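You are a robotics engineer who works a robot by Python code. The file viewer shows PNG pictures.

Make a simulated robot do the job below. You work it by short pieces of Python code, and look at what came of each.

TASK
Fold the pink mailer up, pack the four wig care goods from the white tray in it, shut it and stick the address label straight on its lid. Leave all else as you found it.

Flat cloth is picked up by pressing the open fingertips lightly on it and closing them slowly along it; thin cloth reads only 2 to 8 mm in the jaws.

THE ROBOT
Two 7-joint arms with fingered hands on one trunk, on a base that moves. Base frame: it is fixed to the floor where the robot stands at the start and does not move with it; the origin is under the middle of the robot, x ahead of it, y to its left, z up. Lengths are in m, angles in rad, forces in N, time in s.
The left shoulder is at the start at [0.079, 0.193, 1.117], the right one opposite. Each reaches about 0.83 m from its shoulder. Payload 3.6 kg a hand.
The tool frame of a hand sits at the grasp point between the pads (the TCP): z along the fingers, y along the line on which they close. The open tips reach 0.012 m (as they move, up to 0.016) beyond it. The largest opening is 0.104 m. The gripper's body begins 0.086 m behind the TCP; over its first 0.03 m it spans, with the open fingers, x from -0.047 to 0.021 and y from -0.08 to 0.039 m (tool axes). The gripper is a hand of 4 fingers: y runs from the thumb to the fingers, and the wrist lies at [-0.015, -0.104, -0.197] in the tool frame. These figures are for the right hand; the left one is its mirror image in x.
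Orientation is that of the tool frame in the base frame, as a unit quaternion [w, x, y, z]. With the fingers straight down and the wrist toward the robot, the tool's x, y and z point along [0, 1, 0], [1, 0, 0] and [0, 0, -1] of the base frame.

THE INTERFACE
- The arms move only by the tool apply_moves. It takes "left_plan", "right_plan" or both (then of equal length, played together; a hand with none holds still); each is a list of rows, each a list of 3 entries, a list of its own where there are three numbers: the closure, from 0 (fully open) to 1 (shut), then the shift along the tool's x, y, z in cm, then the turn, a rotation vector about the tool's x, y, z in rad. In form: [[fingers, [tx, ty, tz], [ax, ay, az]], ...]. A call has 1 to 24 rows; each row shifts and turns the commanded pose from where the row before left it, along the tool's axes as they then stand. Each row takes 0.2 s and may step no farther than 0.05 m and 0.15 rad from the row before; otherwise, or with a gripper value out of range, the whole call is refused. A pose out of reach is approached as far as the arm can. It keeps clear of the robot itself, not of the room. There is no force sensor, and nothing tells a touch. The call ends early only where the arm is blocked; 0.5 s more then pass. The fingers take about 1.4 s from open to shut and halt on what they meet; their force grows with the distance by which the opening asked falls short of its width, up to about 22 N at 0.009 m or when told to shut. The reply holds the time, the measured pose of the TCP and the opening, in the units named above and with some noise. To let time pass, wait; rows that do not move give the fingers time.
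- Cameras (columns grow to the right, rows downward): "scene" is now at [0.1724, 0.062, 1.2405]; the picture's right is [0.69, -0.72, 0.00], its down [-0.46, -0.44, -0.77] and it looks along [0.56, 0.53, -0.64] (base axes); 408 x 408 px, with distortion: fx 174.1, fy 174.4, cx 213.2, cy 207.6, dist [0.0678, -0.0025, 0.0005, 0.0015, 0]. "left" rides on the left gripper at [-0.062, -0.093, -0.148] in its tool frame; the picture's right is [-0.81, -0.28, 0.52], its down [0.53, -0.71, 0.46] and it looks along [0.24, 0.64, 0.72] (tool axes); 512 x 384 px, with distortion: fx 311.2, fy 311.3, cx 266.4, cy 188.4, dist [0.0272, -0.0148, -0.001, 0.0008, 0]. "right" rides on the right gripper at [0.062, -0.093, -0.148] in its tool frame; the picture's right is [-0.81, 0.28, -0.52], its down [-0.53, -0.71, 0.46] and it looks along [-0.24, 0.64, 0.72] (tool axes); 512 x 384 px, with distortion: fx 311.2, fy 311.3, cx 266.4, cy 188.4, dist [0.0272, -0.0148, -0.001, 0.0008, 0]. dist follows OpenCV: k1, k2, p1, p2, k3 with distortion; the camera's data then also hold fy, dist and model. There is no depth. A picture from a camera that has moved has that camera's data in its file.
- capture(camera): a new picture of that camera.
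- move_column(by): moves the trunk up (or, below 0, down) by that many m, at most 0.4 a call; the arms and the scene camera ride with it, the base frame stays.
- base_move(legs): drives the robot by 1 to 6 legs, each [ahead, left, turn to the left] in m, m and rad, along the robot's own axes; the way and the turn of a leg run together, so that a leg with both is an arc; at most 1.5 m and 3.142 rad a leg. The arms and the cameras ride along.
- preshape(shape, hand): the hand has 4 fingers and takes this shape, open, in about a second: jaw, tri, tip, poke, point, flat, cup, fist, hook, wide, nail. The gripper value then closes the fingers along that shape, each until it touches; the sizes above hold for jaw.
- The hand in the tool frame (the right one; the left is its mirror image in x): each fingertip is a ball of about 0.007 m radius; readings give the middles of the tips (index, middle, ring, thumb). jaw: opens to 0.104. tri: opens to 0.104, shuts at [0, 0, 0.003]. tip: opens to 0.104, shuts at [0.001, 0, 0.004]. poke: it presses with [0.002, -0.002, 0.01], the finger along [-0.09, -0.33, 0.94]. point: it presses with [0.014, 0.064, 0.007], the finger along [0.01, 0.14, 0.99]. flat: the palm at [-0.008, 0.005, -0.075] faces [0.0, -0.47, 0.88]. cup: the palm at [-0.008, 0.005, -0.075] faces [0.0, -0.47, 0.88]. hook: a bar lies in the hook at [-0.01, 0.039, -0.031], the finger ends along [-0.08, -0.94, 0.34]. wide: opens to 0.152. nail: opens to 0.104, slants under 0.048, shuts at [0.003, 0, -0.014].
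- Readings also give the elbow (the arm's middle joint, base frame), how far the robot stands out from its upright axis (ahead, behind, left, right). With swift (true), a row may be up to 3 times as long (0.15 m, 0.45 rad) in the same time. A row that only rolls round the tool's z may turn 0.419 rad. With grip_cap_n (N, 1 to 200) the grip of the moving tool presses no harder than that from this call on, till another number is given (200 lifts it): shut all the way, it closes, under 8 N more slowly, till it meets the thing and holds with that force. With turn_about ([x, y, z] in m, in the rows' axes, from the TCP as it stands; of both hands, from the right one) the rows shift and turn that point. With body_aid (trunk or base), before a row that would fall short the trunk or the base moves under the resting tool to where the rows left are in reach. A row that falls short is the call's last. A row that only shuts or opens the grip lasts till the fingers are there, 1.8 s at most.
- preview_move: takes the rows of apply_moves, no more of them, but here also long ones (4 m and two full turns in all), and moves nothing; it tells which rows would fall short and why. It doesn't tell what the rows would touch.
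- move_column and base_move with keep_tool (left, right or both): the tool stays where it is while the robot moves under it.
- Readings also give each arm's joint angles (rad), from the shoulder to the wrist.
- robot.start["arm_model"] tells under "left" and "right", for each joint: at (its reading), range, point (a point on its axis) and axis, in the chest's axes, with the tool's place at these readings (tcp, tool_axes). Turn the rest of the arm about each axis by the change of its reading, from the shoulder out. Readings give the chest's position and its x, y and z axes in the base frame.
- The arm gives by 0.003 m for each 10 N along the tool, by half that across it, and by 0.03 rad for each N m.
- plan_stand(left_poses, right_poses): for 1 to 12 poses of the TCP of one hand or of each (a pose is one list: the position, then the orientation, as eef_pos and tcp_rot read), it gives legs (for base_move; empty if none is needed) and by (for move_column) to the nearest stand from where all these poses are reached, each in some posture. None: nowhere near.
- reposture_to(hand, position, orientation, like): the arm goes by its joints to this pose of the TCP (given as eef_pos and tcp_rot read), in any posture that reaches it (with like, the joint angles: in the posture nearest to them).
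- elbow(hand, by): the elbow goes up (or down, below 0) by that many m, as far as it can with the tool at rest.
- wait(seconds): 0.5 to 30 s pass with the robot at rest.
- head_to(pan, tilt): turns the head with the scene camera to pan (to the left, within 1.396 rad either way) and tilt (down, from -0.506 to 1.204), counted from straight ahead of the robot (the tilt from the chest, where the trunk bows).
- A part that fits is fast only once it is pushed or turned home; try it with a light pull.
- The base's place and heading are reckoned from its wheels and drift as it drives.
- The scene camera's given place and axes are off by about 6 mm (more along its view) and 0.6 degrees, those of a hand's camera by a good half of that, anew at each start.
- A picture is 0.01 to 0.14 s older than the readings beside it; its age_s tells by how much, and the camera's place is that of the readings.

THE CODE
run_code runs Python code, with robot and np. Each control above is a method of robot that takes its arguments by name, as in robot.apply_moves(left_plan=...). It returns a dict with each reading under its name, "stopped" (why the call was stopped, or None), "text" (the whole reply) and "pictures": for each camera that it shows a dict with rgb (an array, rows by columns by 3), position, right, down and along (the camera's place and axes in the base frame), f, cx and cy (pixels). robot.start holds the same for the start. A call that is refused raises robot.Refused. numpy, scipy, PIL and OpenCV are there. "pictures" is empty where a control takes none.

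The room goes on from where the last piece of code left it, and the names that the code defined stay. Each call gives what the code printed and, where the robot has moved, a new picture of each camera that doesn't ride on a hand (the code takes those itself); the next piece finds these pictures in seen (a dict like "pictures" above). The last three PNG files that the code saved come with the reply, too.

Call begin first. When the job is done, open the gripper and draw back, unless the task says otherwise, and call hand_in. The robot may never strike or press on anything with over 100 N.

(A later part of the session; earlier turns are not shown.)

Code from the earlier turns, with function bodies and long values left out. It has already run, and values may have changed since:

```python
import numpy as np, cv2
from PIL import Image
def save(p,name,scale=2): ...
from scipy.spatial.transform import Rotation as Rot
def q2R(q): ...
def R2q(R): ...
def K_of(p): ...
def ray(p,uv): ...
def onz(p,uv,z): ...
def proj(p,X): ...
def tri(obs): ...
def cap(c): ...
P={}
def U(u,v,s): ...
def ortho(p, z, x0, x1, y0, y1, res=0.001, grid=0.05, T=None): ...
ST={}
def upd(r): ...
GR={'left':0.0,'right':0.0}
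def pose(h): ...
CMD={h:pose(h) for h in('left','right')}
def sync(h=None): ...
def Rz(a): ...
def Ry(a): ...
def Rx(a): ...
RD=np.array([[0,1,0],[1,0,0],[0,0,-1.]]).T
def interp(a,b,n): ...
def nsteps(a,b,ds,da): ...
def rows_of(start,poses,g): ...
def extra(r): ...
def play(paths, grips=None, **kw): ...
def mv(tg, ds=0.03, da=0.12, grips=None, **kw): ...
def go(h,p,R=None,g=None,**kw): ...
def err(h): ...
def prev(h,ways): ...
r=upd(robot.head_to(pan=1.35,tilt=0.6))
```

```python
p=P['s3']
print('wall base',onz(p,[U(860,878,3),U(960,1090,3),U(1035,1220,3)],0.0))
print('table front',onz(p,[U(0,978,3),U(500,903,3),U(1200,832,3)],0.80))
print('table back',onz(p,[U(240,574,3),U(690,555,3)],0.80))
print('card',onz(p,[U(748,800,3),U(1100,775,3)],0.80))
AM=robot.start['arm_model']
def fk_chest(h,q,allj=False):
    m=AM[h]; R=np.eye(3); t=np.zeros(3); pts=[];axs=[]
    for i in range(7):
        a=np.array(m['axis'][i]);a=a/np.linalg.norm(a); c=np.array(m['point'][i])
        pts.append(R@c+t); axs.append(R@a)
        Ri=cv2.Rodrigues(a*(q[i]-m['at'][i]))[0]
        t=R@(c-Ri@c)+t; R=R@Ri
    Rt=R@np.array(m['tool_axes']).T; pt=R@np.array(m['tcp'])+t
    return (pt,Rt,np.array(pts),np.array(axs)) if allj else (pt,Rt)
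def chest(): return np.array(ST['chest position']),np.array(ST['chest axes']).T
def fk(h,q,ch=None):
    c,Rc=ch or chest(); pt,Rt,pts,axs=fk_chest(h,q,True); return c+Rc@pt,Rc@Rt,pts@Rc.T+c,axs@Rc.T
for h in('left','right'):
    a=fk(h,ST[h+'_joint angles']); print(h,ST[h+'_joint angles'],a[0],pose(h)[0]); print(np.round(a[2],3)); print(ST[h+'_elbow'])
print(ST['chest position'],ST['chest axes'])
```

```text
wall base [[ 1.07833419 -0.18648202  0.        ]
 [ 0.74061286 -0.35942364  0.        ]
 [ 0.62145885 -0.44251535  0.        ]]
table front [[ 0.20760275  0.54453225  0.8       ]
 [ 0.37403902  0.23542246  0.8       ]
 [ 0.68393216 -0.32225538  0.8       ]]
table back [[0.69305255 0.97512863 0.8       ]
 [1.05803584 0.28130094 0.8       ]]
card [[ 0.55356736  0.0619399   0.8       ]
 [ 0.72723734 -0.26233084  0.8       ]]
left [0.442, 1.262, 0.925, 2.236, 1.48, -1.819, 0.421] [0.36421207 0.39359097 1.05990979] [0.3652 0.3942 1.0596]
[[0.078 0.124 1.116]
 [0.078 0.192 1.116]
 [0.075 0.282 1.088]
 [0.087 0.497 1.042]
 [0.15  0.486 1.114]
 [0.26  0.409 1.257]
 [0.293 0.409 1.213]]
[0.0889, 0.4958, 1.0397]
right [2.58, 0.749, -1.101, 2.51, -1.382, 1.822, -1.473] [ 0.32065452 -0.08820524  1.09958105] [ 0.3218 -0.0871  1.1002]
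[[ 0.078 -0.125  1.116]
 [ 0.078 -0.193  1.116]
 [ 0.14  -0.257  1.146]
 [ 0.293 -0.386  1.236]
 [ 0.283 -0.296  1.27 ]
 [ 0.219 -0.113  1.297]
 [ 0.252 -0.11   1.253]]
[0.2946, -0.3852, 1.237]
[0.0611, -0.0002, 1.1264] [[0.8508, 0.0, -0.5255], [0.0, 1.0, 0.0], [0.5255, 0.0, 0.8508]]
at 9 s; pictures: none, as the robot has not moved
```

```python
CAMP={'left':np.array([-0.062,-0.093,-0.148]),'right':np.array([0.062,-0.093,-0.148])}
CAMR={}
for h,key in(('left','l0'),('right','r0')):
    p=P[key]; R=q2R(robot.start[h+'_tcp_rot']); CAMR[h]=R.T@np.stack([p['right'],p['down'],p['along']],1)
def HR(yaw=0,pitch=0,roll=0): return Rz(yaw)@Ry(-pitch)@Rx(roll)@RD
def lookpose(h,target,R,dist,px=None):
    if px is None: px=(150,110) if h=='right' else (380,110)
    d=np.array([(px[0]-266.4)/311.2,(px[1]-188.4)/311.3,1]); d/=np.linalg.norm(d)
    dw=R@CAMR[h]@d
    c=np.array(target)-dw*dist
    return c-R@CAMP[h],c,dw
for yaw,pitch in[(29,10),(29,20),(15,20)]:
    R=HR(yaw,pitch)
    t,c,d=lookpose('right',[0.63,-0.06,0.95],R,0.30); print(t,c,d)
    print(prev('right',[(t,R)]))
```

```text
[ 0.58470268 -0.21597653  1.00256435] [ 0.45206292 -0.218612    1.13216662] [ 0.5931236   0.52870667 -0.60722206]
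every row is in reach
right fingertips at the last pose, as now bent (base frame): [[0.632, -0.185, 1.006], [0.641, -0.199, 1.005], [0.649, -0.214, 1.009], [0.534, -0.246, 0.988]]
[ 0.57825062 -0.21955297  0.98175511] [ 0.42748581 -0.23223532  1.08902175] [ 0.6750473   0.57411772 -0.46340582]
right hand would fall short: row 1 (row 1: joint 4 at its end (1 is at the shoulder); short by 0.29 m and 0.489 rad; another posture of the arm reaches the last pose; with body_aid the robot looks for a place from which the rows are in reach)
right fingertips at the last pose, as now bent (base frame): [[0.624, -0.189, 0.995], [0.633, -0.204, 0.995], [0.64, -0.219, 0.998], [0.53, -0.248, 0.957]]
[ 0.54118844 -0.20229426  0.98175511] [ 0.39183385 -0.17812658  1.08902175] [ 0.79388716  0.39375525 -0.46340582]
right hand would fall short: row 1 (row 1: joint 4 at its end (1 is at the shoulder); short by 0.264 m and 0.367 rad; another posture of the arm reaches the last pose; with body_aid the robot looks for a place from which the rows are in reach)
right fingertips at the last pose, as now bent (base frame): [[0.593, -0.184, 0.996], [0.599, -0.2, 0.995], [0.602, -0.217, 0.999], [0.488, -0.219, 0.957]]
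at 9 s; pictures: scene
```

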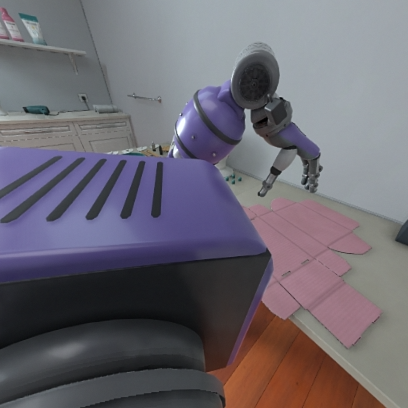

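```python
print('tr',tri([(P['s3'],U(1156,474,3)),(P['r0'],U(872,166,2)),(P['r1'],U(839,143,2))]))
print('bl',tri([(P['s3'],U(748,800,3)),(P['r0'],U(362,376,2)),(P['r1'],U(313,295,2))]))
print('2',tri([(P['s3'],U(836,538,3)),(P['r0'],U(587,93,2)),(P['r1'],U(540,33,2))]))
print('5',tri([(P['s3'],U(1073,523,3)),(P['r0'],U(796,184,2)),(P['r1'],U(759,153,2))]))
print('7',tri([(P['s3'],U(839,672,3)),(P['r0'],U(521,260,2)),(P['r1'],U(476,196,2))]))
TT=np.eye(4); TT[:3,:3]=Rz(29)
for X in ([0.552,0.06,0.8],): print(Rz(-29)@X)
```

```text
tr (array([ 0.87760453, -0.23382658,  1.06505334]), [array([-0.2, -0.3]), array([-0.4,  0.5]), array([0.3, 0. ])])
bl (array([0.55103654, 0.05818229, 0.80322205]), [array([1.2, 0.4]), array([-1.2, -0.7]), array([-0.6, -0.5])])
2 (array([0.70928851, 0.0341601 , 1.02636242]), [array([0.2, 0. ]), array([-0.7,  0.4]), array([ 0.3, -0.6])])
5 (array([ 0.82696072, -0.17593702,  1.0272447 ]), [array([ 0.3, -0.6]), array([-0.8,  0.6]), array([-0. ,  0.1])])
7 (array([0.65853373, 0.00182586, 0.90746476]), [array([ 0.7, -0.5]), array([-0.9, -0.1]), array([-0.5,  0.5])])
[ 0.51187866 -0.21513773  0.8       ]
at 9 s; pictures: none, as the robot has not moved
```

```python
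R=HR(5,12)
t,c,d=lookpose('right',[0.70,-0.03,0.96],R,0.27); print(t,Rz(-29)@t)
print(prev('right',[([0.45,-0.12,1.04],HR(5,0)),(t,R)]))
```

```text
[ 0.61674583 -0.14691459  0.99111655] [ 0.46819245 -0.42749871  0.99111655]
every row is in reach
right fingertips at the last pose, as now bent (base frame): [[0.673, -0.138, 0.997], [0.676, -0.155, 0.996], [0.676, -0.172, 1.0], [0.559, -0.154, 0.974]]
at 9 s; pictures: scene
```

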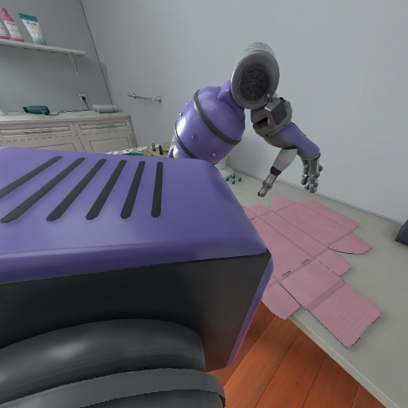

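```python
upd(robot.head_to(pan=0.6,tilt=0.65)); sync()
print(mv({'right':[([0.45,-0.12,1.04],HR(5,0)),(t,R)]}),err('right'))
P['r2']=cap('right')
def cardT():
    o=np.array([0.551,0.058,0.803]); tr=np.array([0.8776,-0.2338,1.065])
    vy=np.array([-np.sin(np.radians(29)),np.cos(np.radians(29)),0]); ux=(tr-o)-((tr-o)@vy)*vy; ux/=np.linalg.norm(ux)
    T=np.eye(4); T[:3,0]=ux;T[:3,1]=vy;T[:3,2]=np.cross(ux,vy);T[:3,3]=o; return T
Image.fromarray(ortho(P['r2'],0,-0.01,0.31,-0.43,0.01,0.0003,0,cardT())).save('a.png')
save(P['r2'],'b.png')
```

```text
!! None ["right joints allow a turn about the tool's z of: [2.793, -0.524]"]
  err right [ 0.0008 -0.0023 -0.0023]
False (array([0., 0., 0.]), array([0., 0., 0.]))
at 13 s; pictures: scene, a.png, b.png
```

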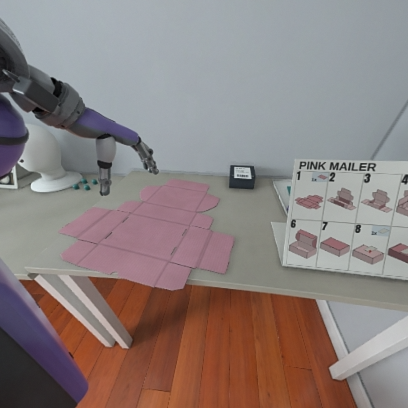

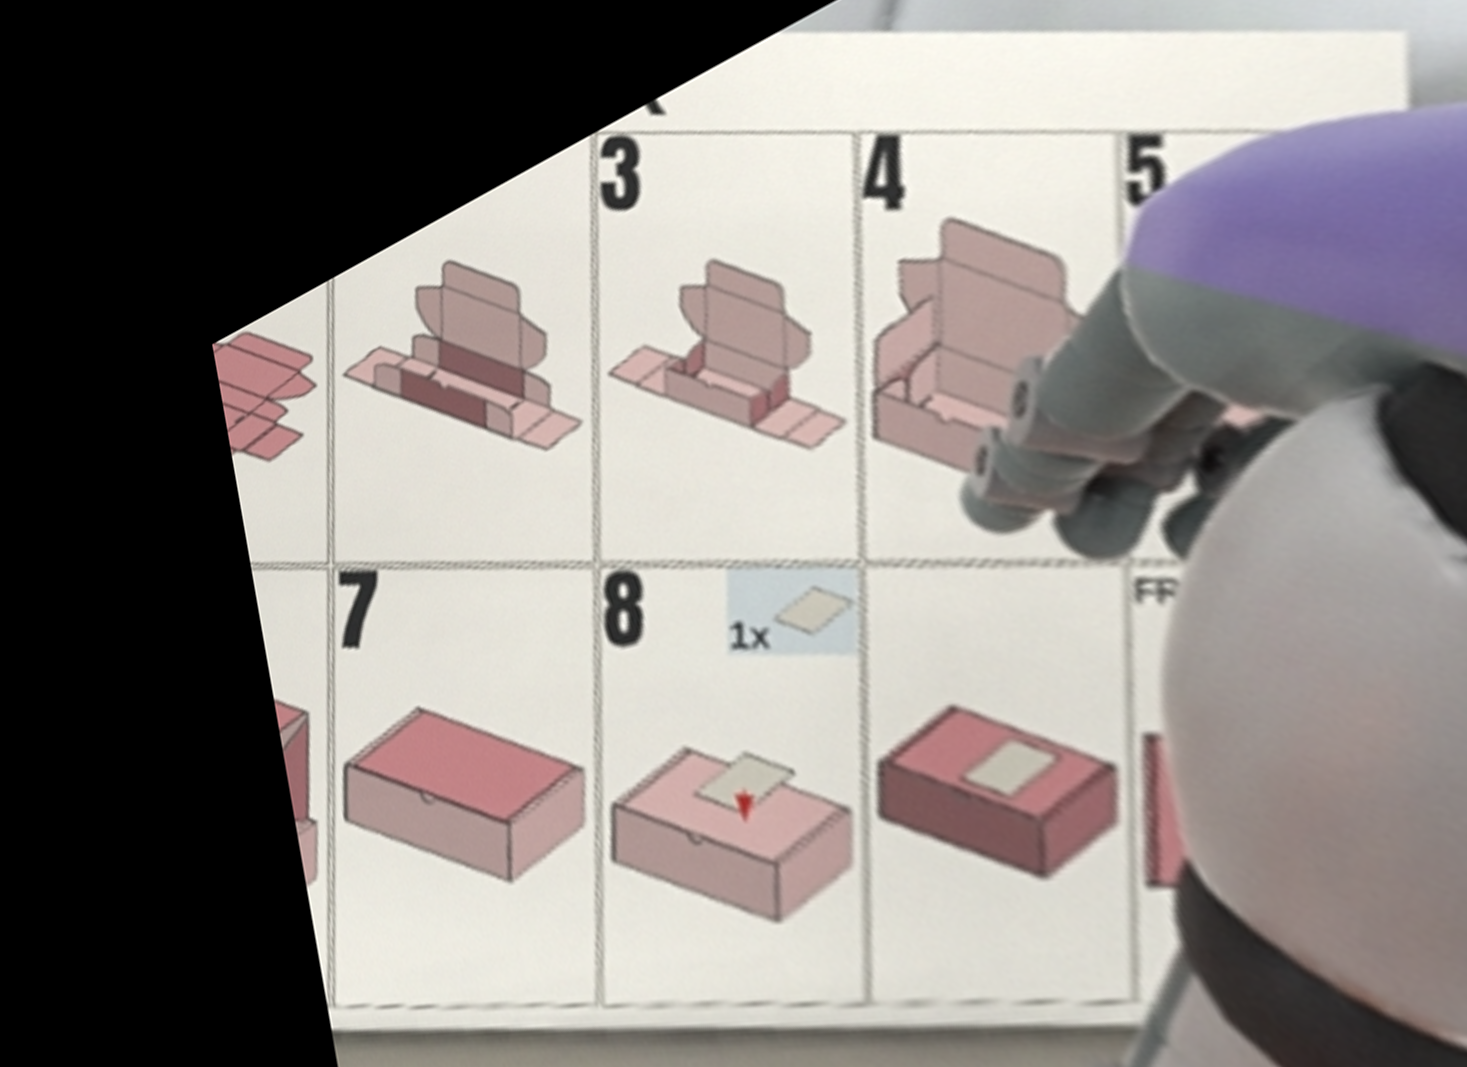

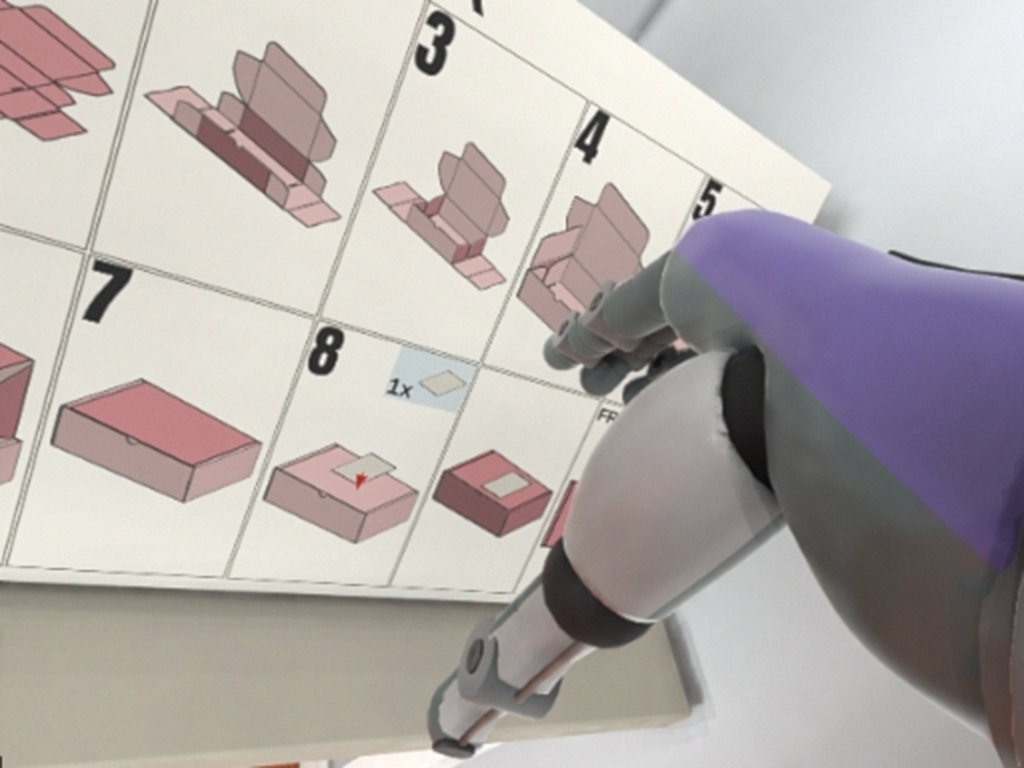

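```python
def extra(r):
    L=r['text'].split('\n')
    known=('clock','left_','right_','trunk travel','robot x','stands out','chest','head pan','left joints allow','right joints allow')
    return [l for l in L if not l.startswith(known)]
R=HR(-22,8)
t,c,d=lookpose('right',[0.765,-0.17,0.94],R,0.31,px=(170,150)); print(t,Rz(-29)@t)
s=prev('right',[(t,R)]); print(s)
if s.startswith('every') and (Rz(-29)@t)[0]<0.5 and (Rz(-29)@t)[1]>-0.56:
    print(go('right',t,R),err('right'))
    P['r3']=cap('right')
    Image.fromarray(ortho(P['r3'],0,-0.01,0.31,-0.43,0.01,0.0003,0,cardT())).save('a.png')
```

```text
[ 0.63210462 -0.20579929  1.02123062] [ 0.45307769 -0.48644651  1.02123062]
every row is in reach
right fingertips at the last pose, as now bent (base frame): [[0.687, -0.222, 1.028], [0.681, -0.238, 1.027], [0.674, -0.253, 1.031], [0.577, -0.183, 1.011]]
True (array([-1.3, -0. ,  0.6]), array([-0.2, -0.3, -0.2]))
at 14 s; pictures: scene, a.png
```

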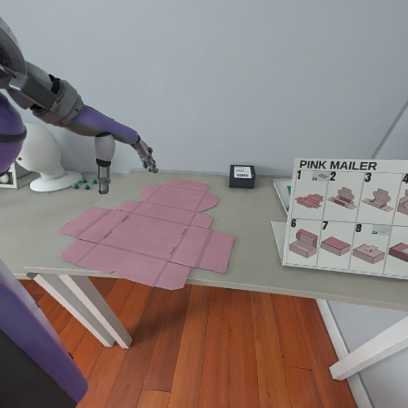

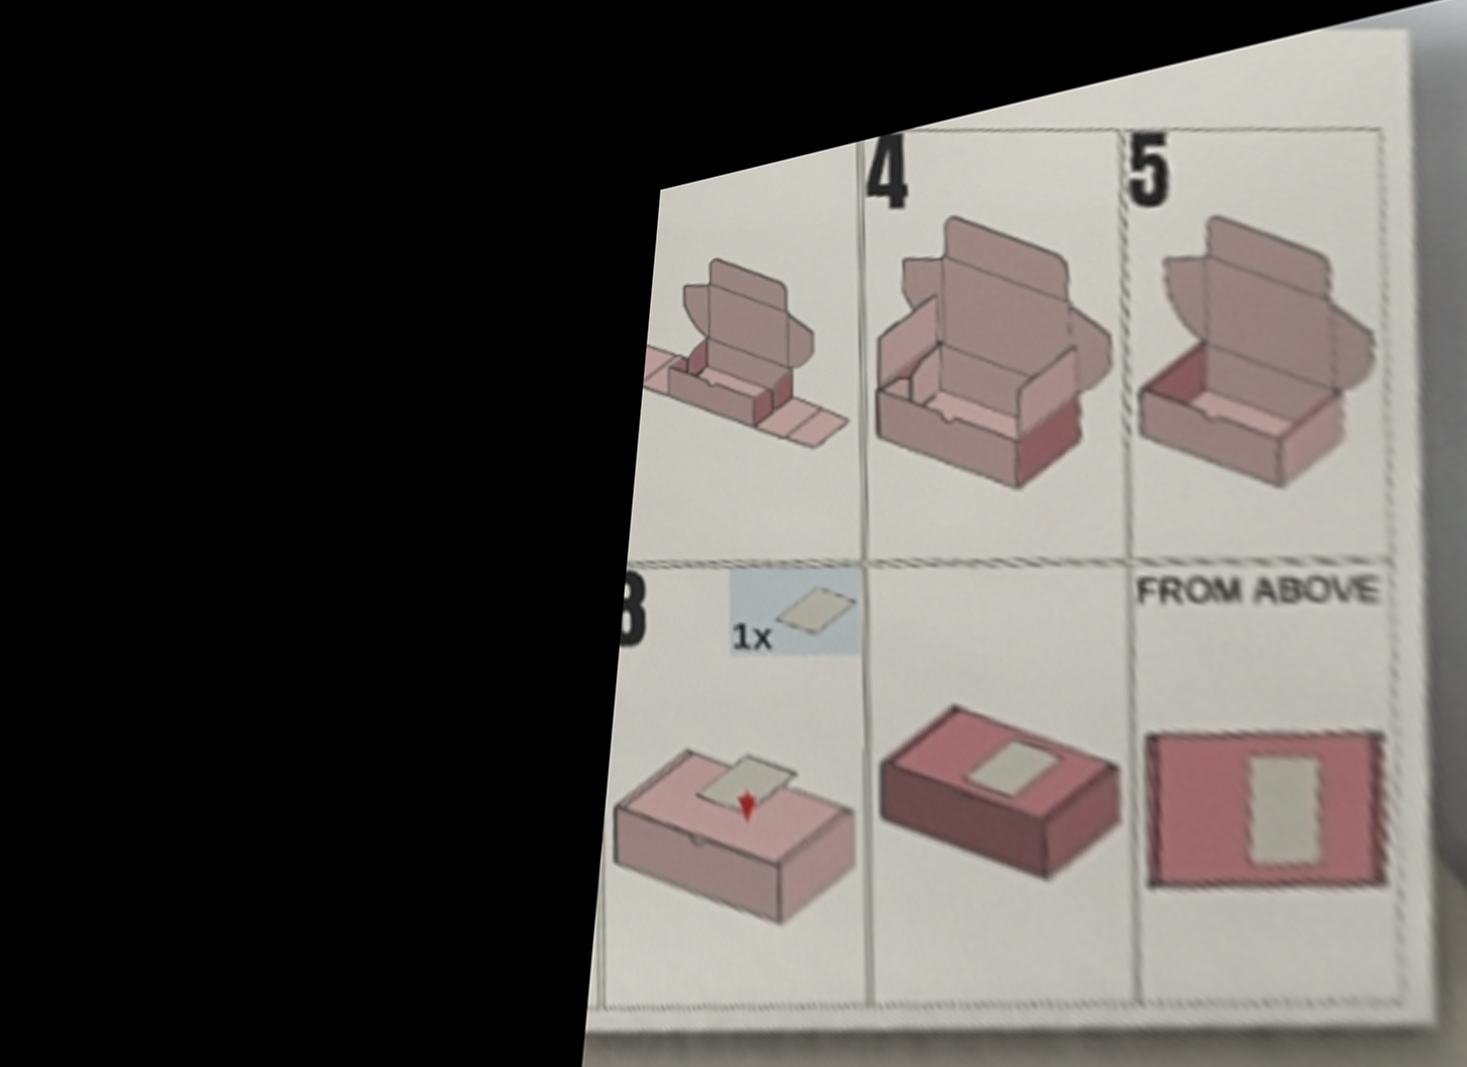

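```python
print(go('right',[0.48,-0.18,1.07],HR(0,0)),err('right'))
r=upd(robot.base_move(legs=[[-0.06,0.0,0.0],[0,0,np.radians(20)],[0.055,0.315,0]])); print(r['text'])
sync()
upd(robot.head_to(pan=0.0,tilt=0.75)); print(ST['head pan, tilt'])
P['s6']=cap('scene'); save(P['s6'],'a.png',3)
```

```text
True (array([-1.9,  1.6, -0.1]), array([-0.2, -0.4, -0.2]))
clock: 20.6
left_eef_pos: [0.0917, 0.8031, 1.0601]
left_tcp_rot: [0.001, 0.572, 0.82, 0.0]
left_width: 0.1036
left_shape: jaw
left_fingertips: [[-0.0059, 0.0576, 0.0029], [0.0117, 0.0589, 0.004], [0.0286, 0.0601, 0.0005], [-0.0002, -0.0594, 0.0021]]
left_joint angles: [0.44, 1.26, 0.923, 2.236, 1.478, -1.819, 0.421]
left_elbow: [-0.2059, 0.8072, 1.0421]
right_eef_pos: [0.3938, 0.3042, 1.0696]
right_tcp_rot: [0.003, 0.575, 0.818, 0.001]
right_width: 0.1036
right_shape: jaw
right_fingertips: [[0.0054, 0.0578, 0.0028], [-0.0115, 0.0592, 0.0038], [-0.0281, 0.0586, 0.0001], [0.0, -0.059, 0.0015]]
right_joint angles: [2.295, 0.998, -1.218, 2.183, -1.815, 1.672, -2.012]
right_elbow: [0.2854, -0.0143, 1.159]
trunk travel left (down, up): [-0.35, 0.187]
robot x, y, heading: [-0.1166, 0.3089, 0.352]
stands out: [0.554, 0.273, 0.565, 0.509]
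chest position: [-0.0576, 0.329, 1.1262]
chest axes: [[0.7987, 0.2947, -0.5246], [-0.3459, 0.9383, 0.0005], [0.4924, 0.181, 0.8513]]
head pan, tilt: [0.6, 0.649]
[0.002, 0.75]
at 22 s; pictures: scene, a.png
```

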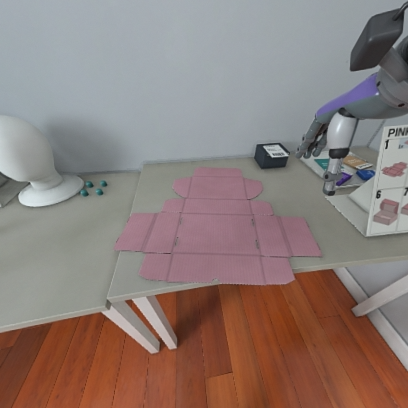

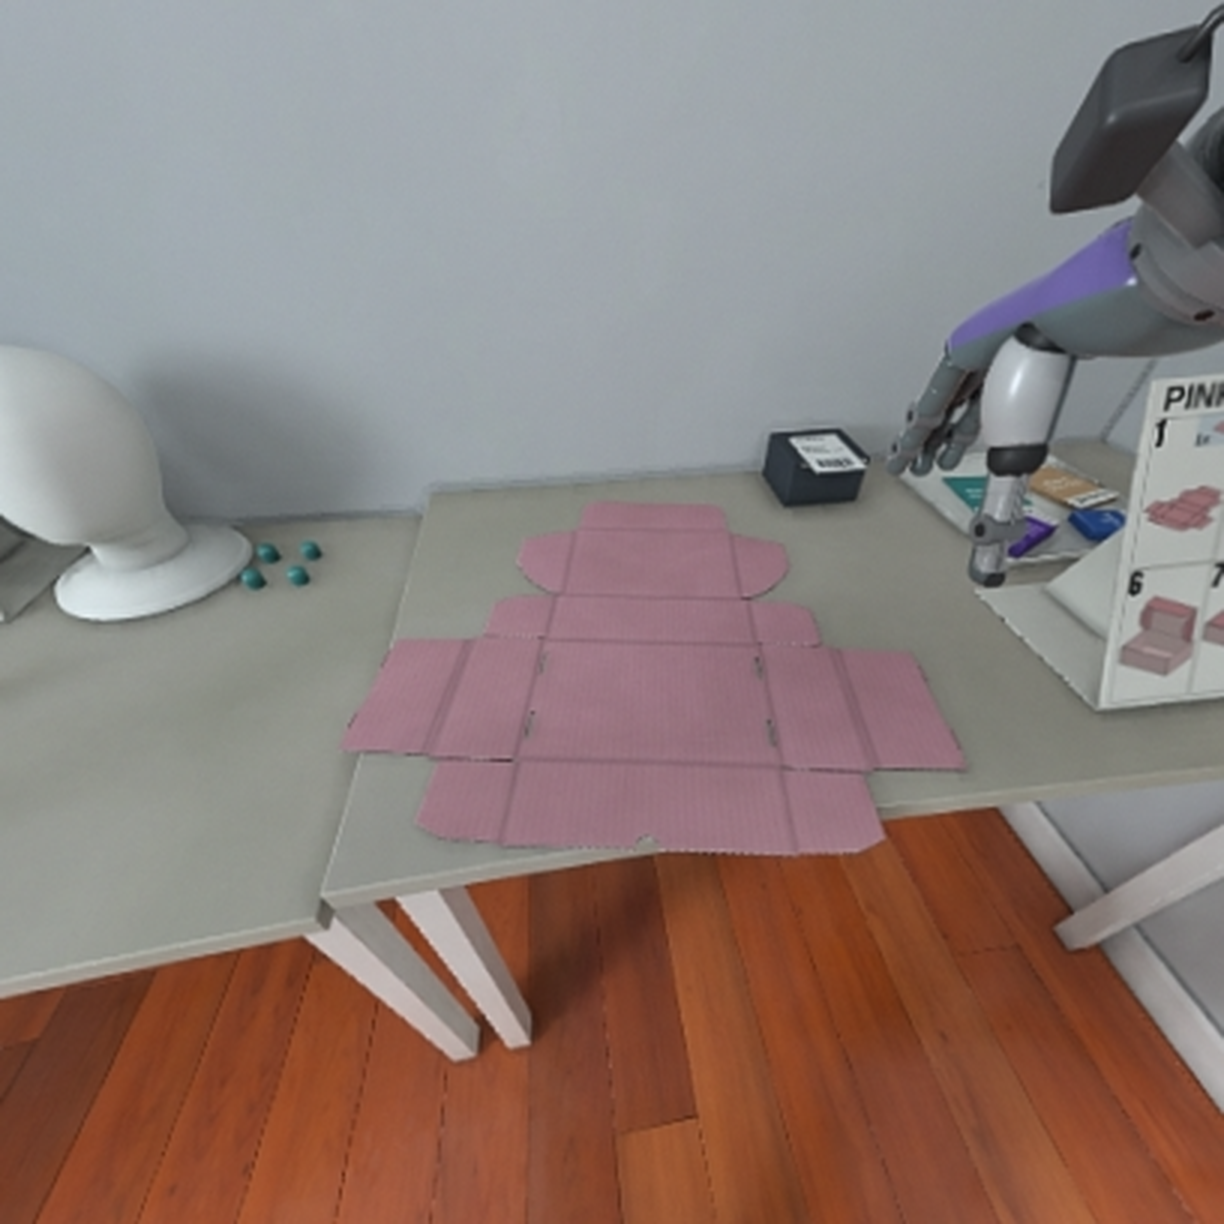

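```python
def mkT(x,y,z,yaw):
    T=np.eye(4);T[:3,:3]=Rz(yaw);T[:3,3]=[x,y,z];return T
TB=mkT(0.41,0.49,0.80,18)
def B(p): return TB[:3,:3]@np.array(p,float)+TB[:3,3]
def Bi(p): return (np.array(p,float)-TB[:3,3])@TB[:3,:3]
def BR(yaw=0,pitch=0,roll=0): return TB[:3,:3]@HR(yaw,pitch,roll)
Image.fromarray(ortho(P['s6'],0.002,-0.3,0.6,-0.6,0.5,0.0008,0.05,TB)).save('a.png')
print(prev('left',[(B([-0.1,0.25,0.22]),BR(-20)),(B([-0.05,0.12,0.16]),BR(-30,-10))]))
print(prev('right',[(B([-0.05,-0.15,0.16]),BR(20,-10))]))
```

```text
every row is in reach
left fingertips at the last pose, as now bent (base frame): [[0.378, 0.572, 0.946], [0.383, 0.589, 0.945], [0.388, 0.605, 0.949], [0.267, 0.602, 0.968]]
every row is in reach
right fingertips at the last pose, as now bent (base frame): [[0.45, 0.373, 0.947], [0.461, 0.36, 0.946], [0.472, 0.347, 0.95], [0.363, 0.297, 0.968]]
at 22 s; pictures: scene, a.png
```

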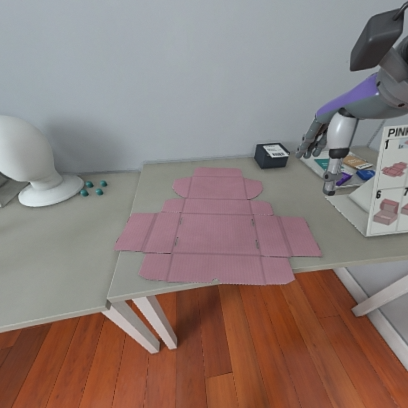

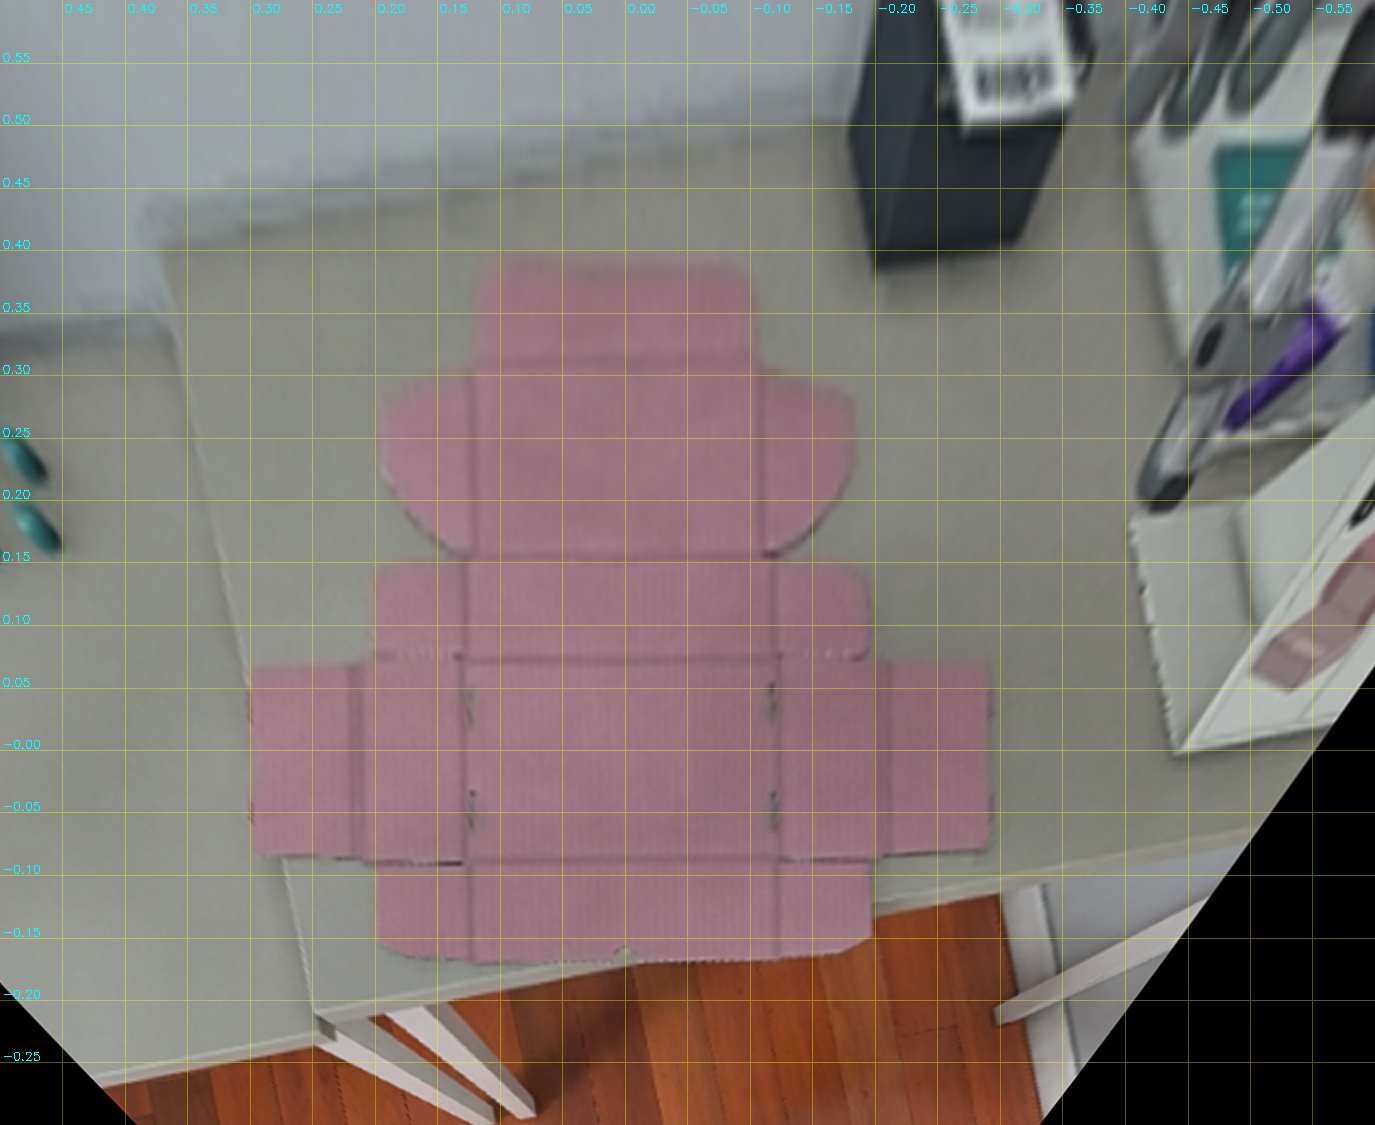

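```python
print(mv({'left':[(B([-0.1,0.28,0.24]),BR(-20)),(B([-0.02,0.14,0.16]),BR(-30,-10))],'right':[(B([-0.05,-0.17,0.22]),BR(10,-5)),(B([-0.02,-0.15,0.16]),BR(30,-10))]}),err('left'),err('right'))
upd(robot.wait(seconds=0.5))
for h in('left','right'): print(ST[h+'_joint angles'],Bi(ST[h+'_elbow']))
P['l4']=cap('left');P['r4']=cap('right');P['s7']=cap('scene')
save(P['l4'],'a.png');save(P['r4'],'b.png');save(P['s7'],'c.png',3)
```

```text
True (array([-0.3,  1.5, -1.5]), array([0.2, 0.3, 0.2])) (array([ 1. ,  2.5, -0.6]), array([ 0. , -0.1,  0.4]))
[-0.372, 2.457, 0.859, 1.808, 1.808, -0.787, 0.419] [-0.2765403   0.37374819  0.4546    ]
[2.053, 0.901, -1.302, 1.874, -1.766, 1.367, -2.662] [-0.24623268 -0.41933356  0.3086    ]
at 25 s; pictures: scene, a.png, b.png, c.png
```

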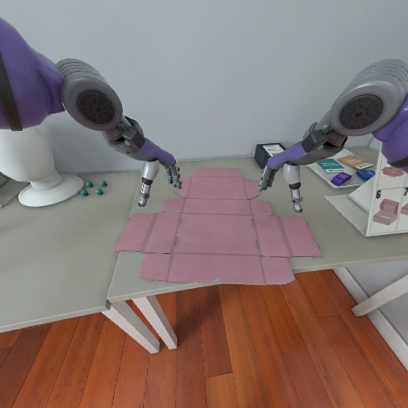

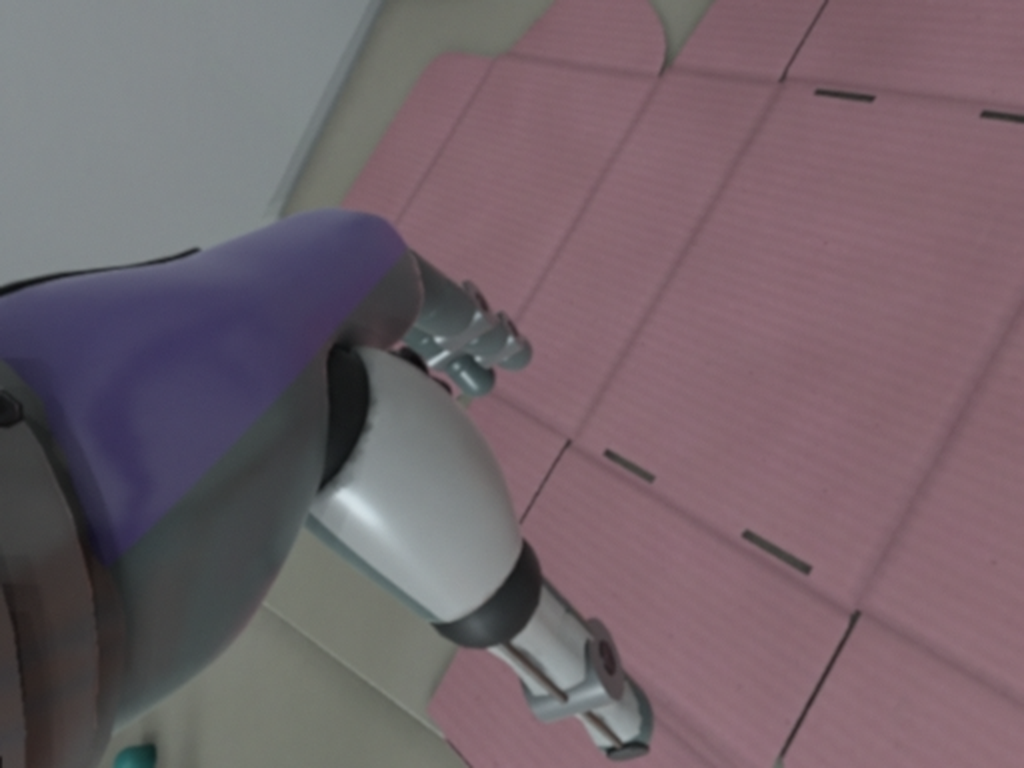

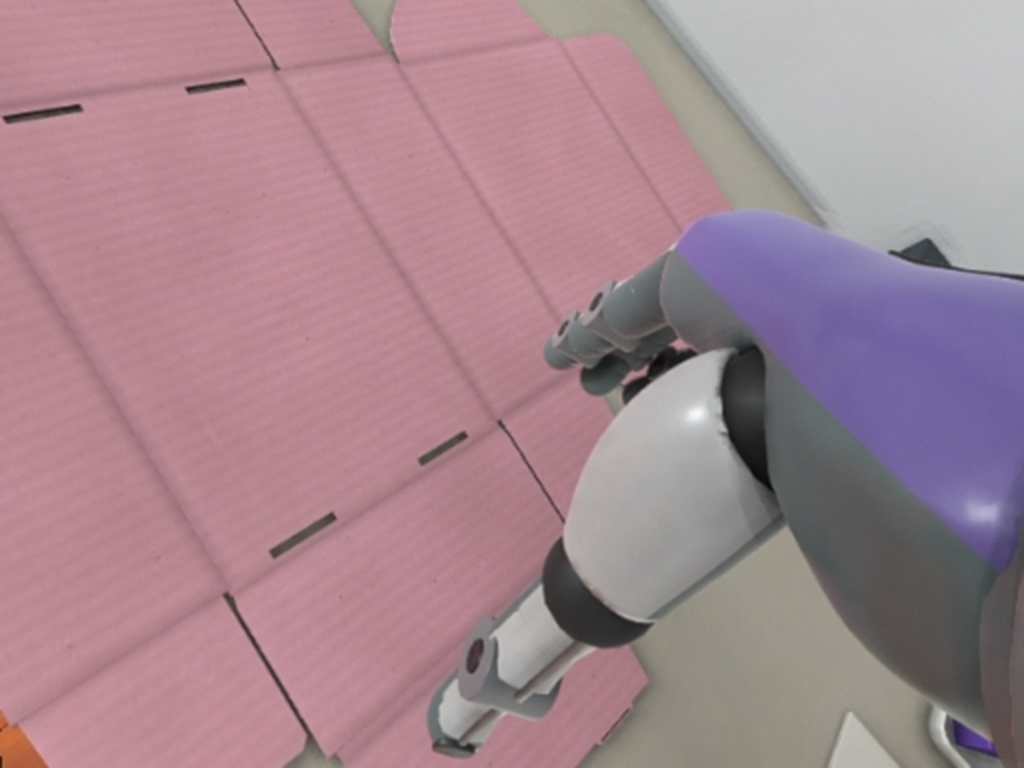

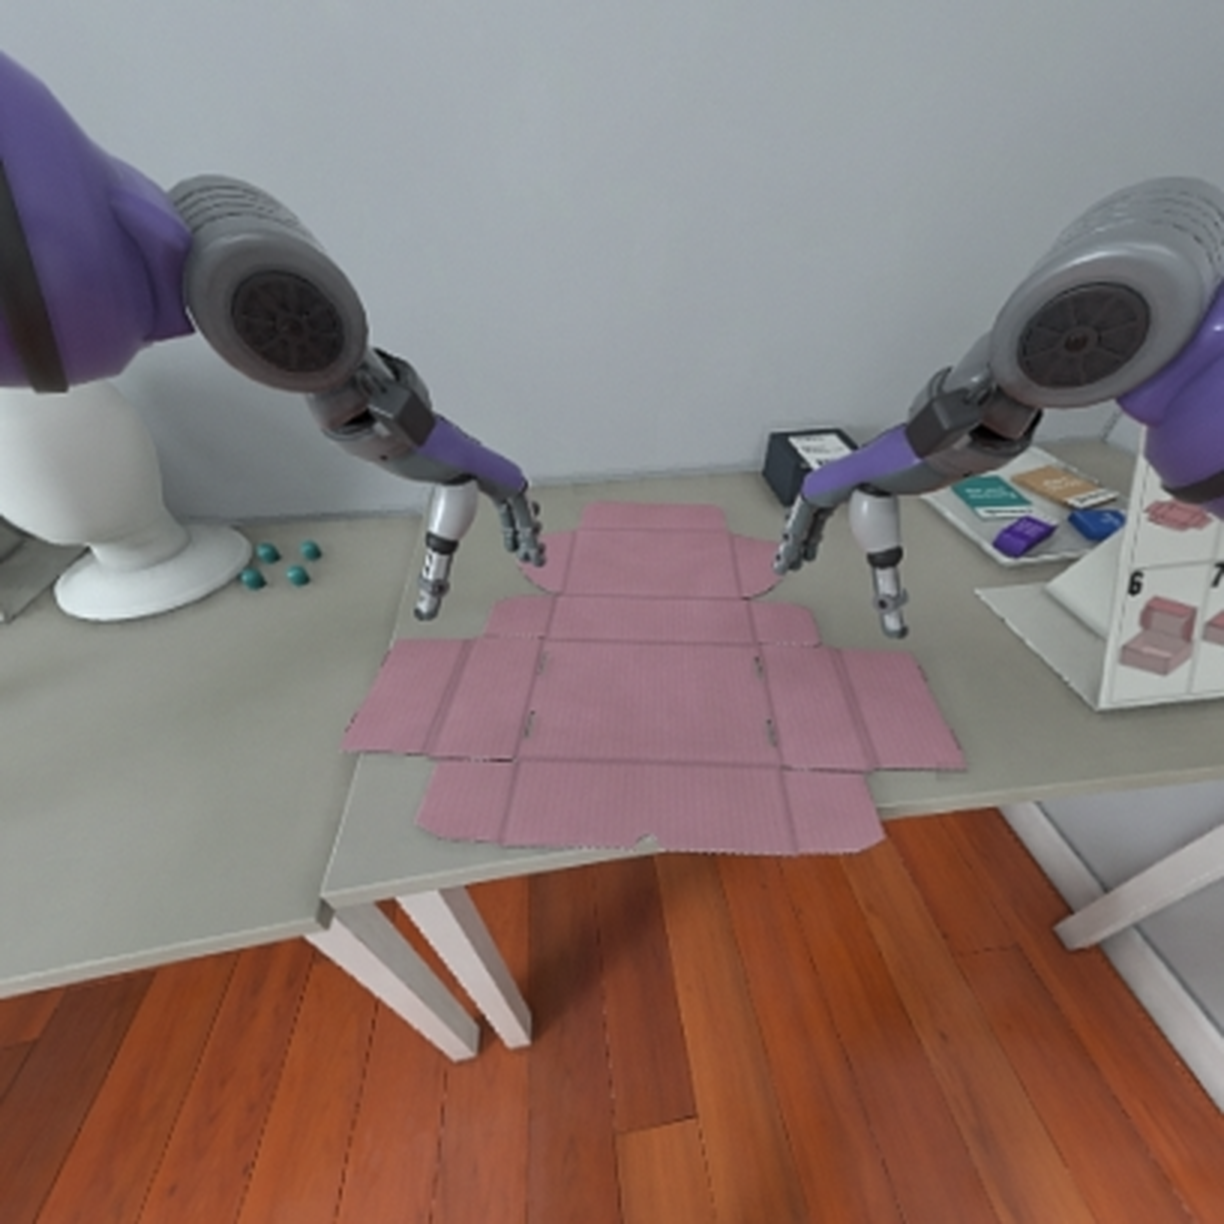

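```python
CAL=[]
def snap():
    upd(robot.wait(seconds=0.5))
    for h in('left','right','scene'): CAL.append((h,cap(h)))
snap()
views=[([-0.07,0.13,0.20],(-10,-20,0),[-0.07,-0.13,0.20],(10,-20,0)),
       ([-0.06,0.18,0.13],(-25,0,0),[-0.06,-0.18,0.13],(25,0,0)),
       ([0.0,0.16,0.10],(-60,-10,0),[0.0,-0.16,0.10],(60,-10,0)),
       ([-0.10,0.10,0.10],(0,-5,0),[-0.10,-0.10,0.10],(0,-5,0))]
for pl,al,pr,ar in views:
    a=prev('left',[(B(pl),BR(*al))]); b=prev('right',[(B(pr),BR(*ar))])
    if not(a.startswith('every') and b.startswith('every')): print(a,b); continue
    print(mv({'left':[(B(pl),BR(*al))],'right':[(B(pr),BR(*ar))]})); snap()
    print(ST['left_joint angles'],ST['right_joint angles'],ST['chest position'])
def sheet(ps,name,cols=3):
    ims=[cv2.resize(p['rgb'],(512,384)) if p['rgb'].shape[0]!=384 else p['rgb'] for p in ps]
    while len(ims)%cols: ims.append(np.zeros_like(ims[0]))
    Image.fromarray(np.vstack([np.hstack(ims[i:i+cols]) for i in range(0,len(ims),cols)])).save(name)
sheet([p for h,p in CAL if h=='left'],'a.png'); sheet([p for h,p in CAL if h=='right'],'b.png')
```

```text
True
[-0.342, 2.459, 1.025, 1.881, 1.808, -1.152, 0.869] [2.178, 0.805, -1.306, 1.934, -1.67, 1.679, -2.175] [-0.0579, 0.3295, 1.1287]
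True
[-0.447, 2.108, 0.911, 2.135, 1.295, -0.763, 0.752] [1.92, 1.176, -1.307, 2.201, -1.974, 1.155, -2.464] [-0.0592, 0.3304, 1.128]
every row is in reach
left fingertips at the last pose, as now bent (base frame): [[0.398, 0.601, 0.886], [0.41, 0.613, 0.885], [0.422, 0.625, 0.889], [0.316, 0.682, 0.908]] right hand would fall short: row 1 (row 1: joint 7 at its end (1 is at the shoulder); short by 0.029 m and 0.262 rad; another posture of the arm reaches the last pose; with body_aid the robot looks for a place from which the rows are in reach)
right fingertips at the last pose, as now bent (base frame): [[0.466, 0.396, 0.887], [0.483, 0.393, 0.886], [0.499, 0.391, 0.89], [0.448, 0.282, 0.908]]
True
[-0.534, 2.449, 0.998, 2.285, 1.084, -1.14, 1.681] [1.953, 0.82, -1.417, 2.311, -2.204, 1.627, -1.674] [-0.0566, 0.3306, 1.1251]
at 31 s; pictures: scene, a.png, b.png
```

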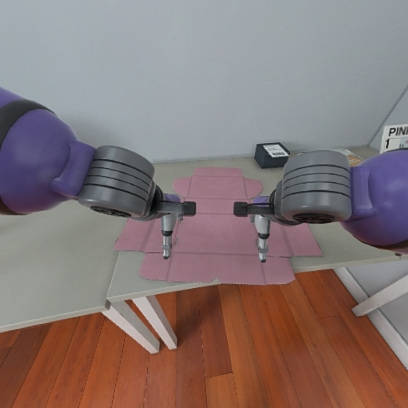

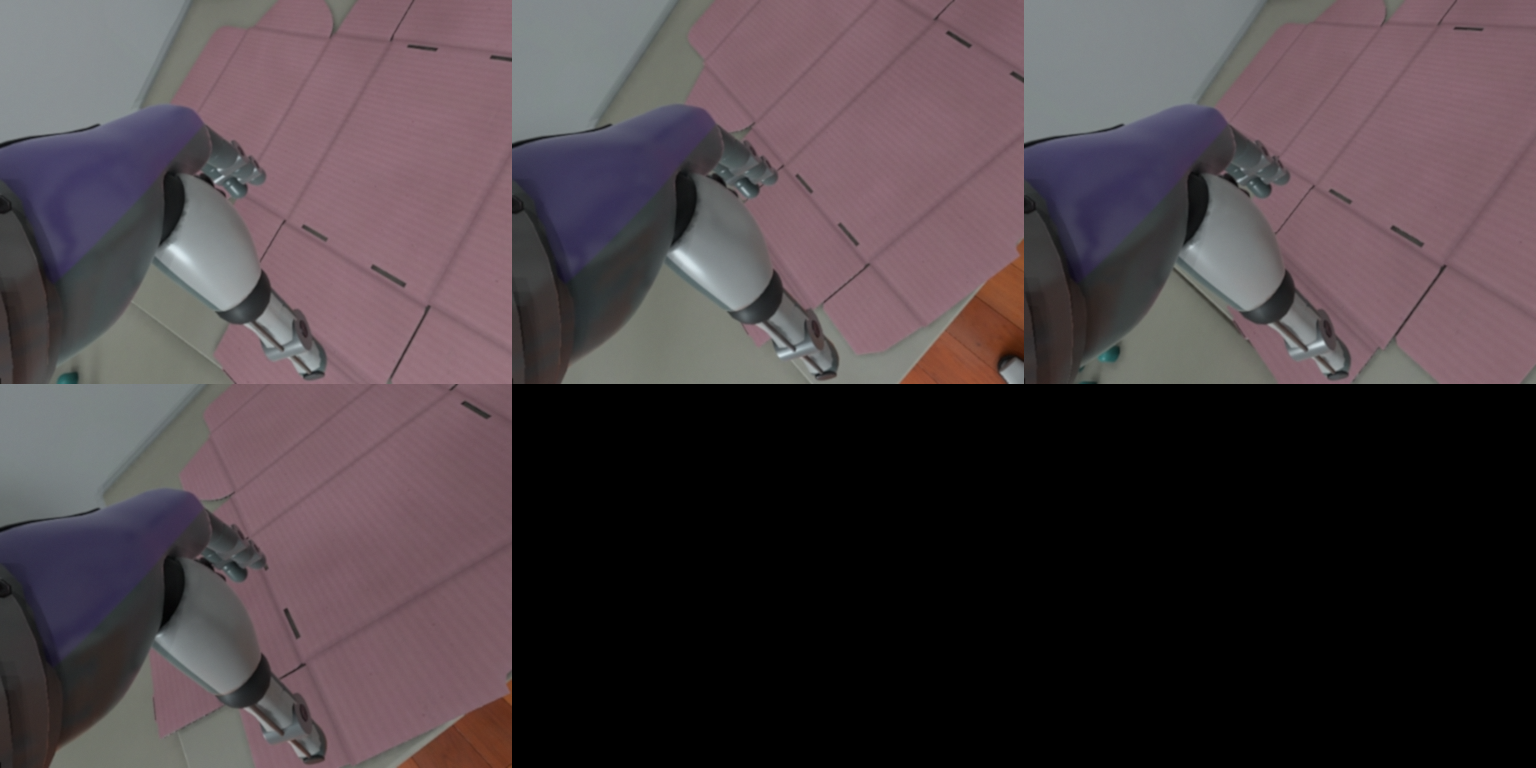

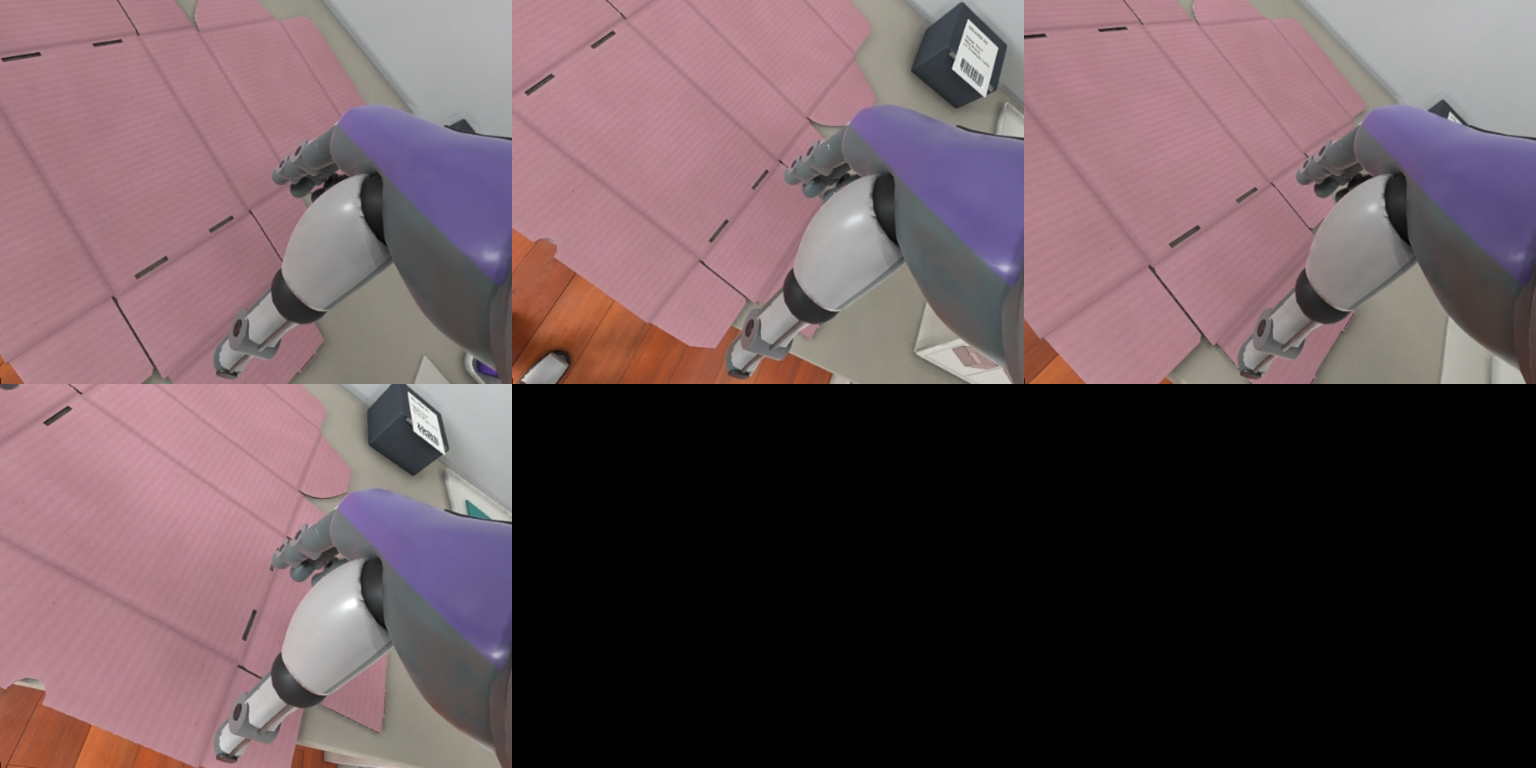

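```python
from scipy.optimize import least_squares
slots0=np.array([[0.035,0.123],[-0.048,0.123],[0.035,-0.118],[-0.048,-0.118]])
OBS=[]; tiles=[]
for i,(h,p) in enumerate(CAL+[('scene',P['s6'])]):
    row=[]
    for k,s in enumerate(slots0):
        res=0.0003
        im=ortho(p,0.002,s[0]-0.027,s[0]+0.027,s[1]-0.015,s[1]+0.015,res,0,TB)[:180,:100]
        f=im.astype(float); red=f[...,0]-f[...,1]; med=np.median(red)
        lum=f[...,0]; 
        m=(lum<np.median(lum)*(0.72 if h!='scene' else 0.85)).astype(np.uint8)
        n,lab,st,cen=cv2.connectedComponentsWithStats(m)
        ok=False
        if n>1 and med>20:
            j=1+np.argmax(st[1:,4]); x,y,w,hh,a=st[j]
            if x>0 and y>0 and x+w<100 and y+hh<180 and 85<hh<125 and w<30:
                c=cen[j]; X=B([s[0]+0.027-(y+(hh-1)/2)*res,s[1]+0.015-c[0]*res,0.002]); OBS.append((h,p,k,proj(p,X)[0])); ok=True
                print(i,h,k,np.round(Bi(X),4),round(hh*res,4),round(a/hh*res,4))
        im=im.copy()
        if ok: cv2.circle(im,(int(c[0]),int(c[1])),3,(0,255,0),-1)
        row.append(im)
    tiles.append(np.vstack(row))
Image.fromarray(np.hstack(tiles)).save('a.png')
```

```text
0 left 0 [0.0263 0.1199 0.002 ] 0.0321 0.0039
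0 left 1 [-0.0576  0.1183  0.002 ] 0.0327 0.0041
0 left 2 [ 0.0303 -0.1178  0.002 ] 0.0324 0.0042
1 right 0 [0.0284 0.1197 0.002 ] 0.0327 0.0044
1 right 2 [ 0.0341 -0.118   0.002 ] 0.0327 0.0044
1 right 3 [-0.0492 -0.12    0.002 ] 0.0327 0.0045
2 scene 3 [-0.0486 -0.1192  0.002 ] 0.0321 0.0057
3 left 0 [0.0254 0.1203 0.002 ] 0.0321 0.0039
3 left 1 [-0.0583  0.1184  0.002 ] 0.0324 0.004
3 left 2 [ 0.0306 -0.118   0.002 ] 0.033 0.0043
4 right 0 [0.0302 0.1204 0.002 ] 0.0327 0.0045
4 right 1 [-0.0536  0.1186  0.002 ] 0.0324 0.0045
4 right 2 [ 0.0353 -0.1178  0.002 ] 0.0333 0.0043
4 right 3 [-0.0483 -0.1196  0.002 ] 0.0327 0.0044
5 scene 2 [ 0.0388 -0.1171  0.002 ] 0.0306 0.0028
5 scene 3 [-0.048  -0.1184  0.002 ] 0.0327 0.0051
6 left 0 [0.0257 0.1195 0.002 ] 0.0321 0.004
6 left 1 [-0.0579  0.1176  0.002 ] 0.0327 0.0042
6 left 2 [ 0.0301 -0.1172  0.002 ] 0.0324 0.0038
7 right 0 [0.0287 0.1188 0.002 ] 0.0327 0.0044
7 right 2 [ 0.0347 -0.1198  0.002 ] 0.0327 0.0044
7 right 3 [-0.049  -0.1218  0.002 ] 0.033 0.0047
8 scene 3 [-0.0471 -0.1188  0.002 ] 0.0315 0.0054
9 left 1 [-0.0561  0.1175  0.002 ] 0.0327 0.0044
9 left 2 [ 0.0314 -0.119   0.002 ] 0.0327 0.0043
10 right 0 [0.0302 0.1187 0.002 ] 0.0327 0.0045
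10 right 3 [-0.0483 -0.1215  0.002 ] 0.0333 0.0044
12 scene 2 [ 0.0391 -0.1178  0.002 ] 0.0306 0.0052
12 scene 3 [-0.0483 -0.1192  0.002 ] 0.0321 0.0058
at 31 s; pictures: a.png
```

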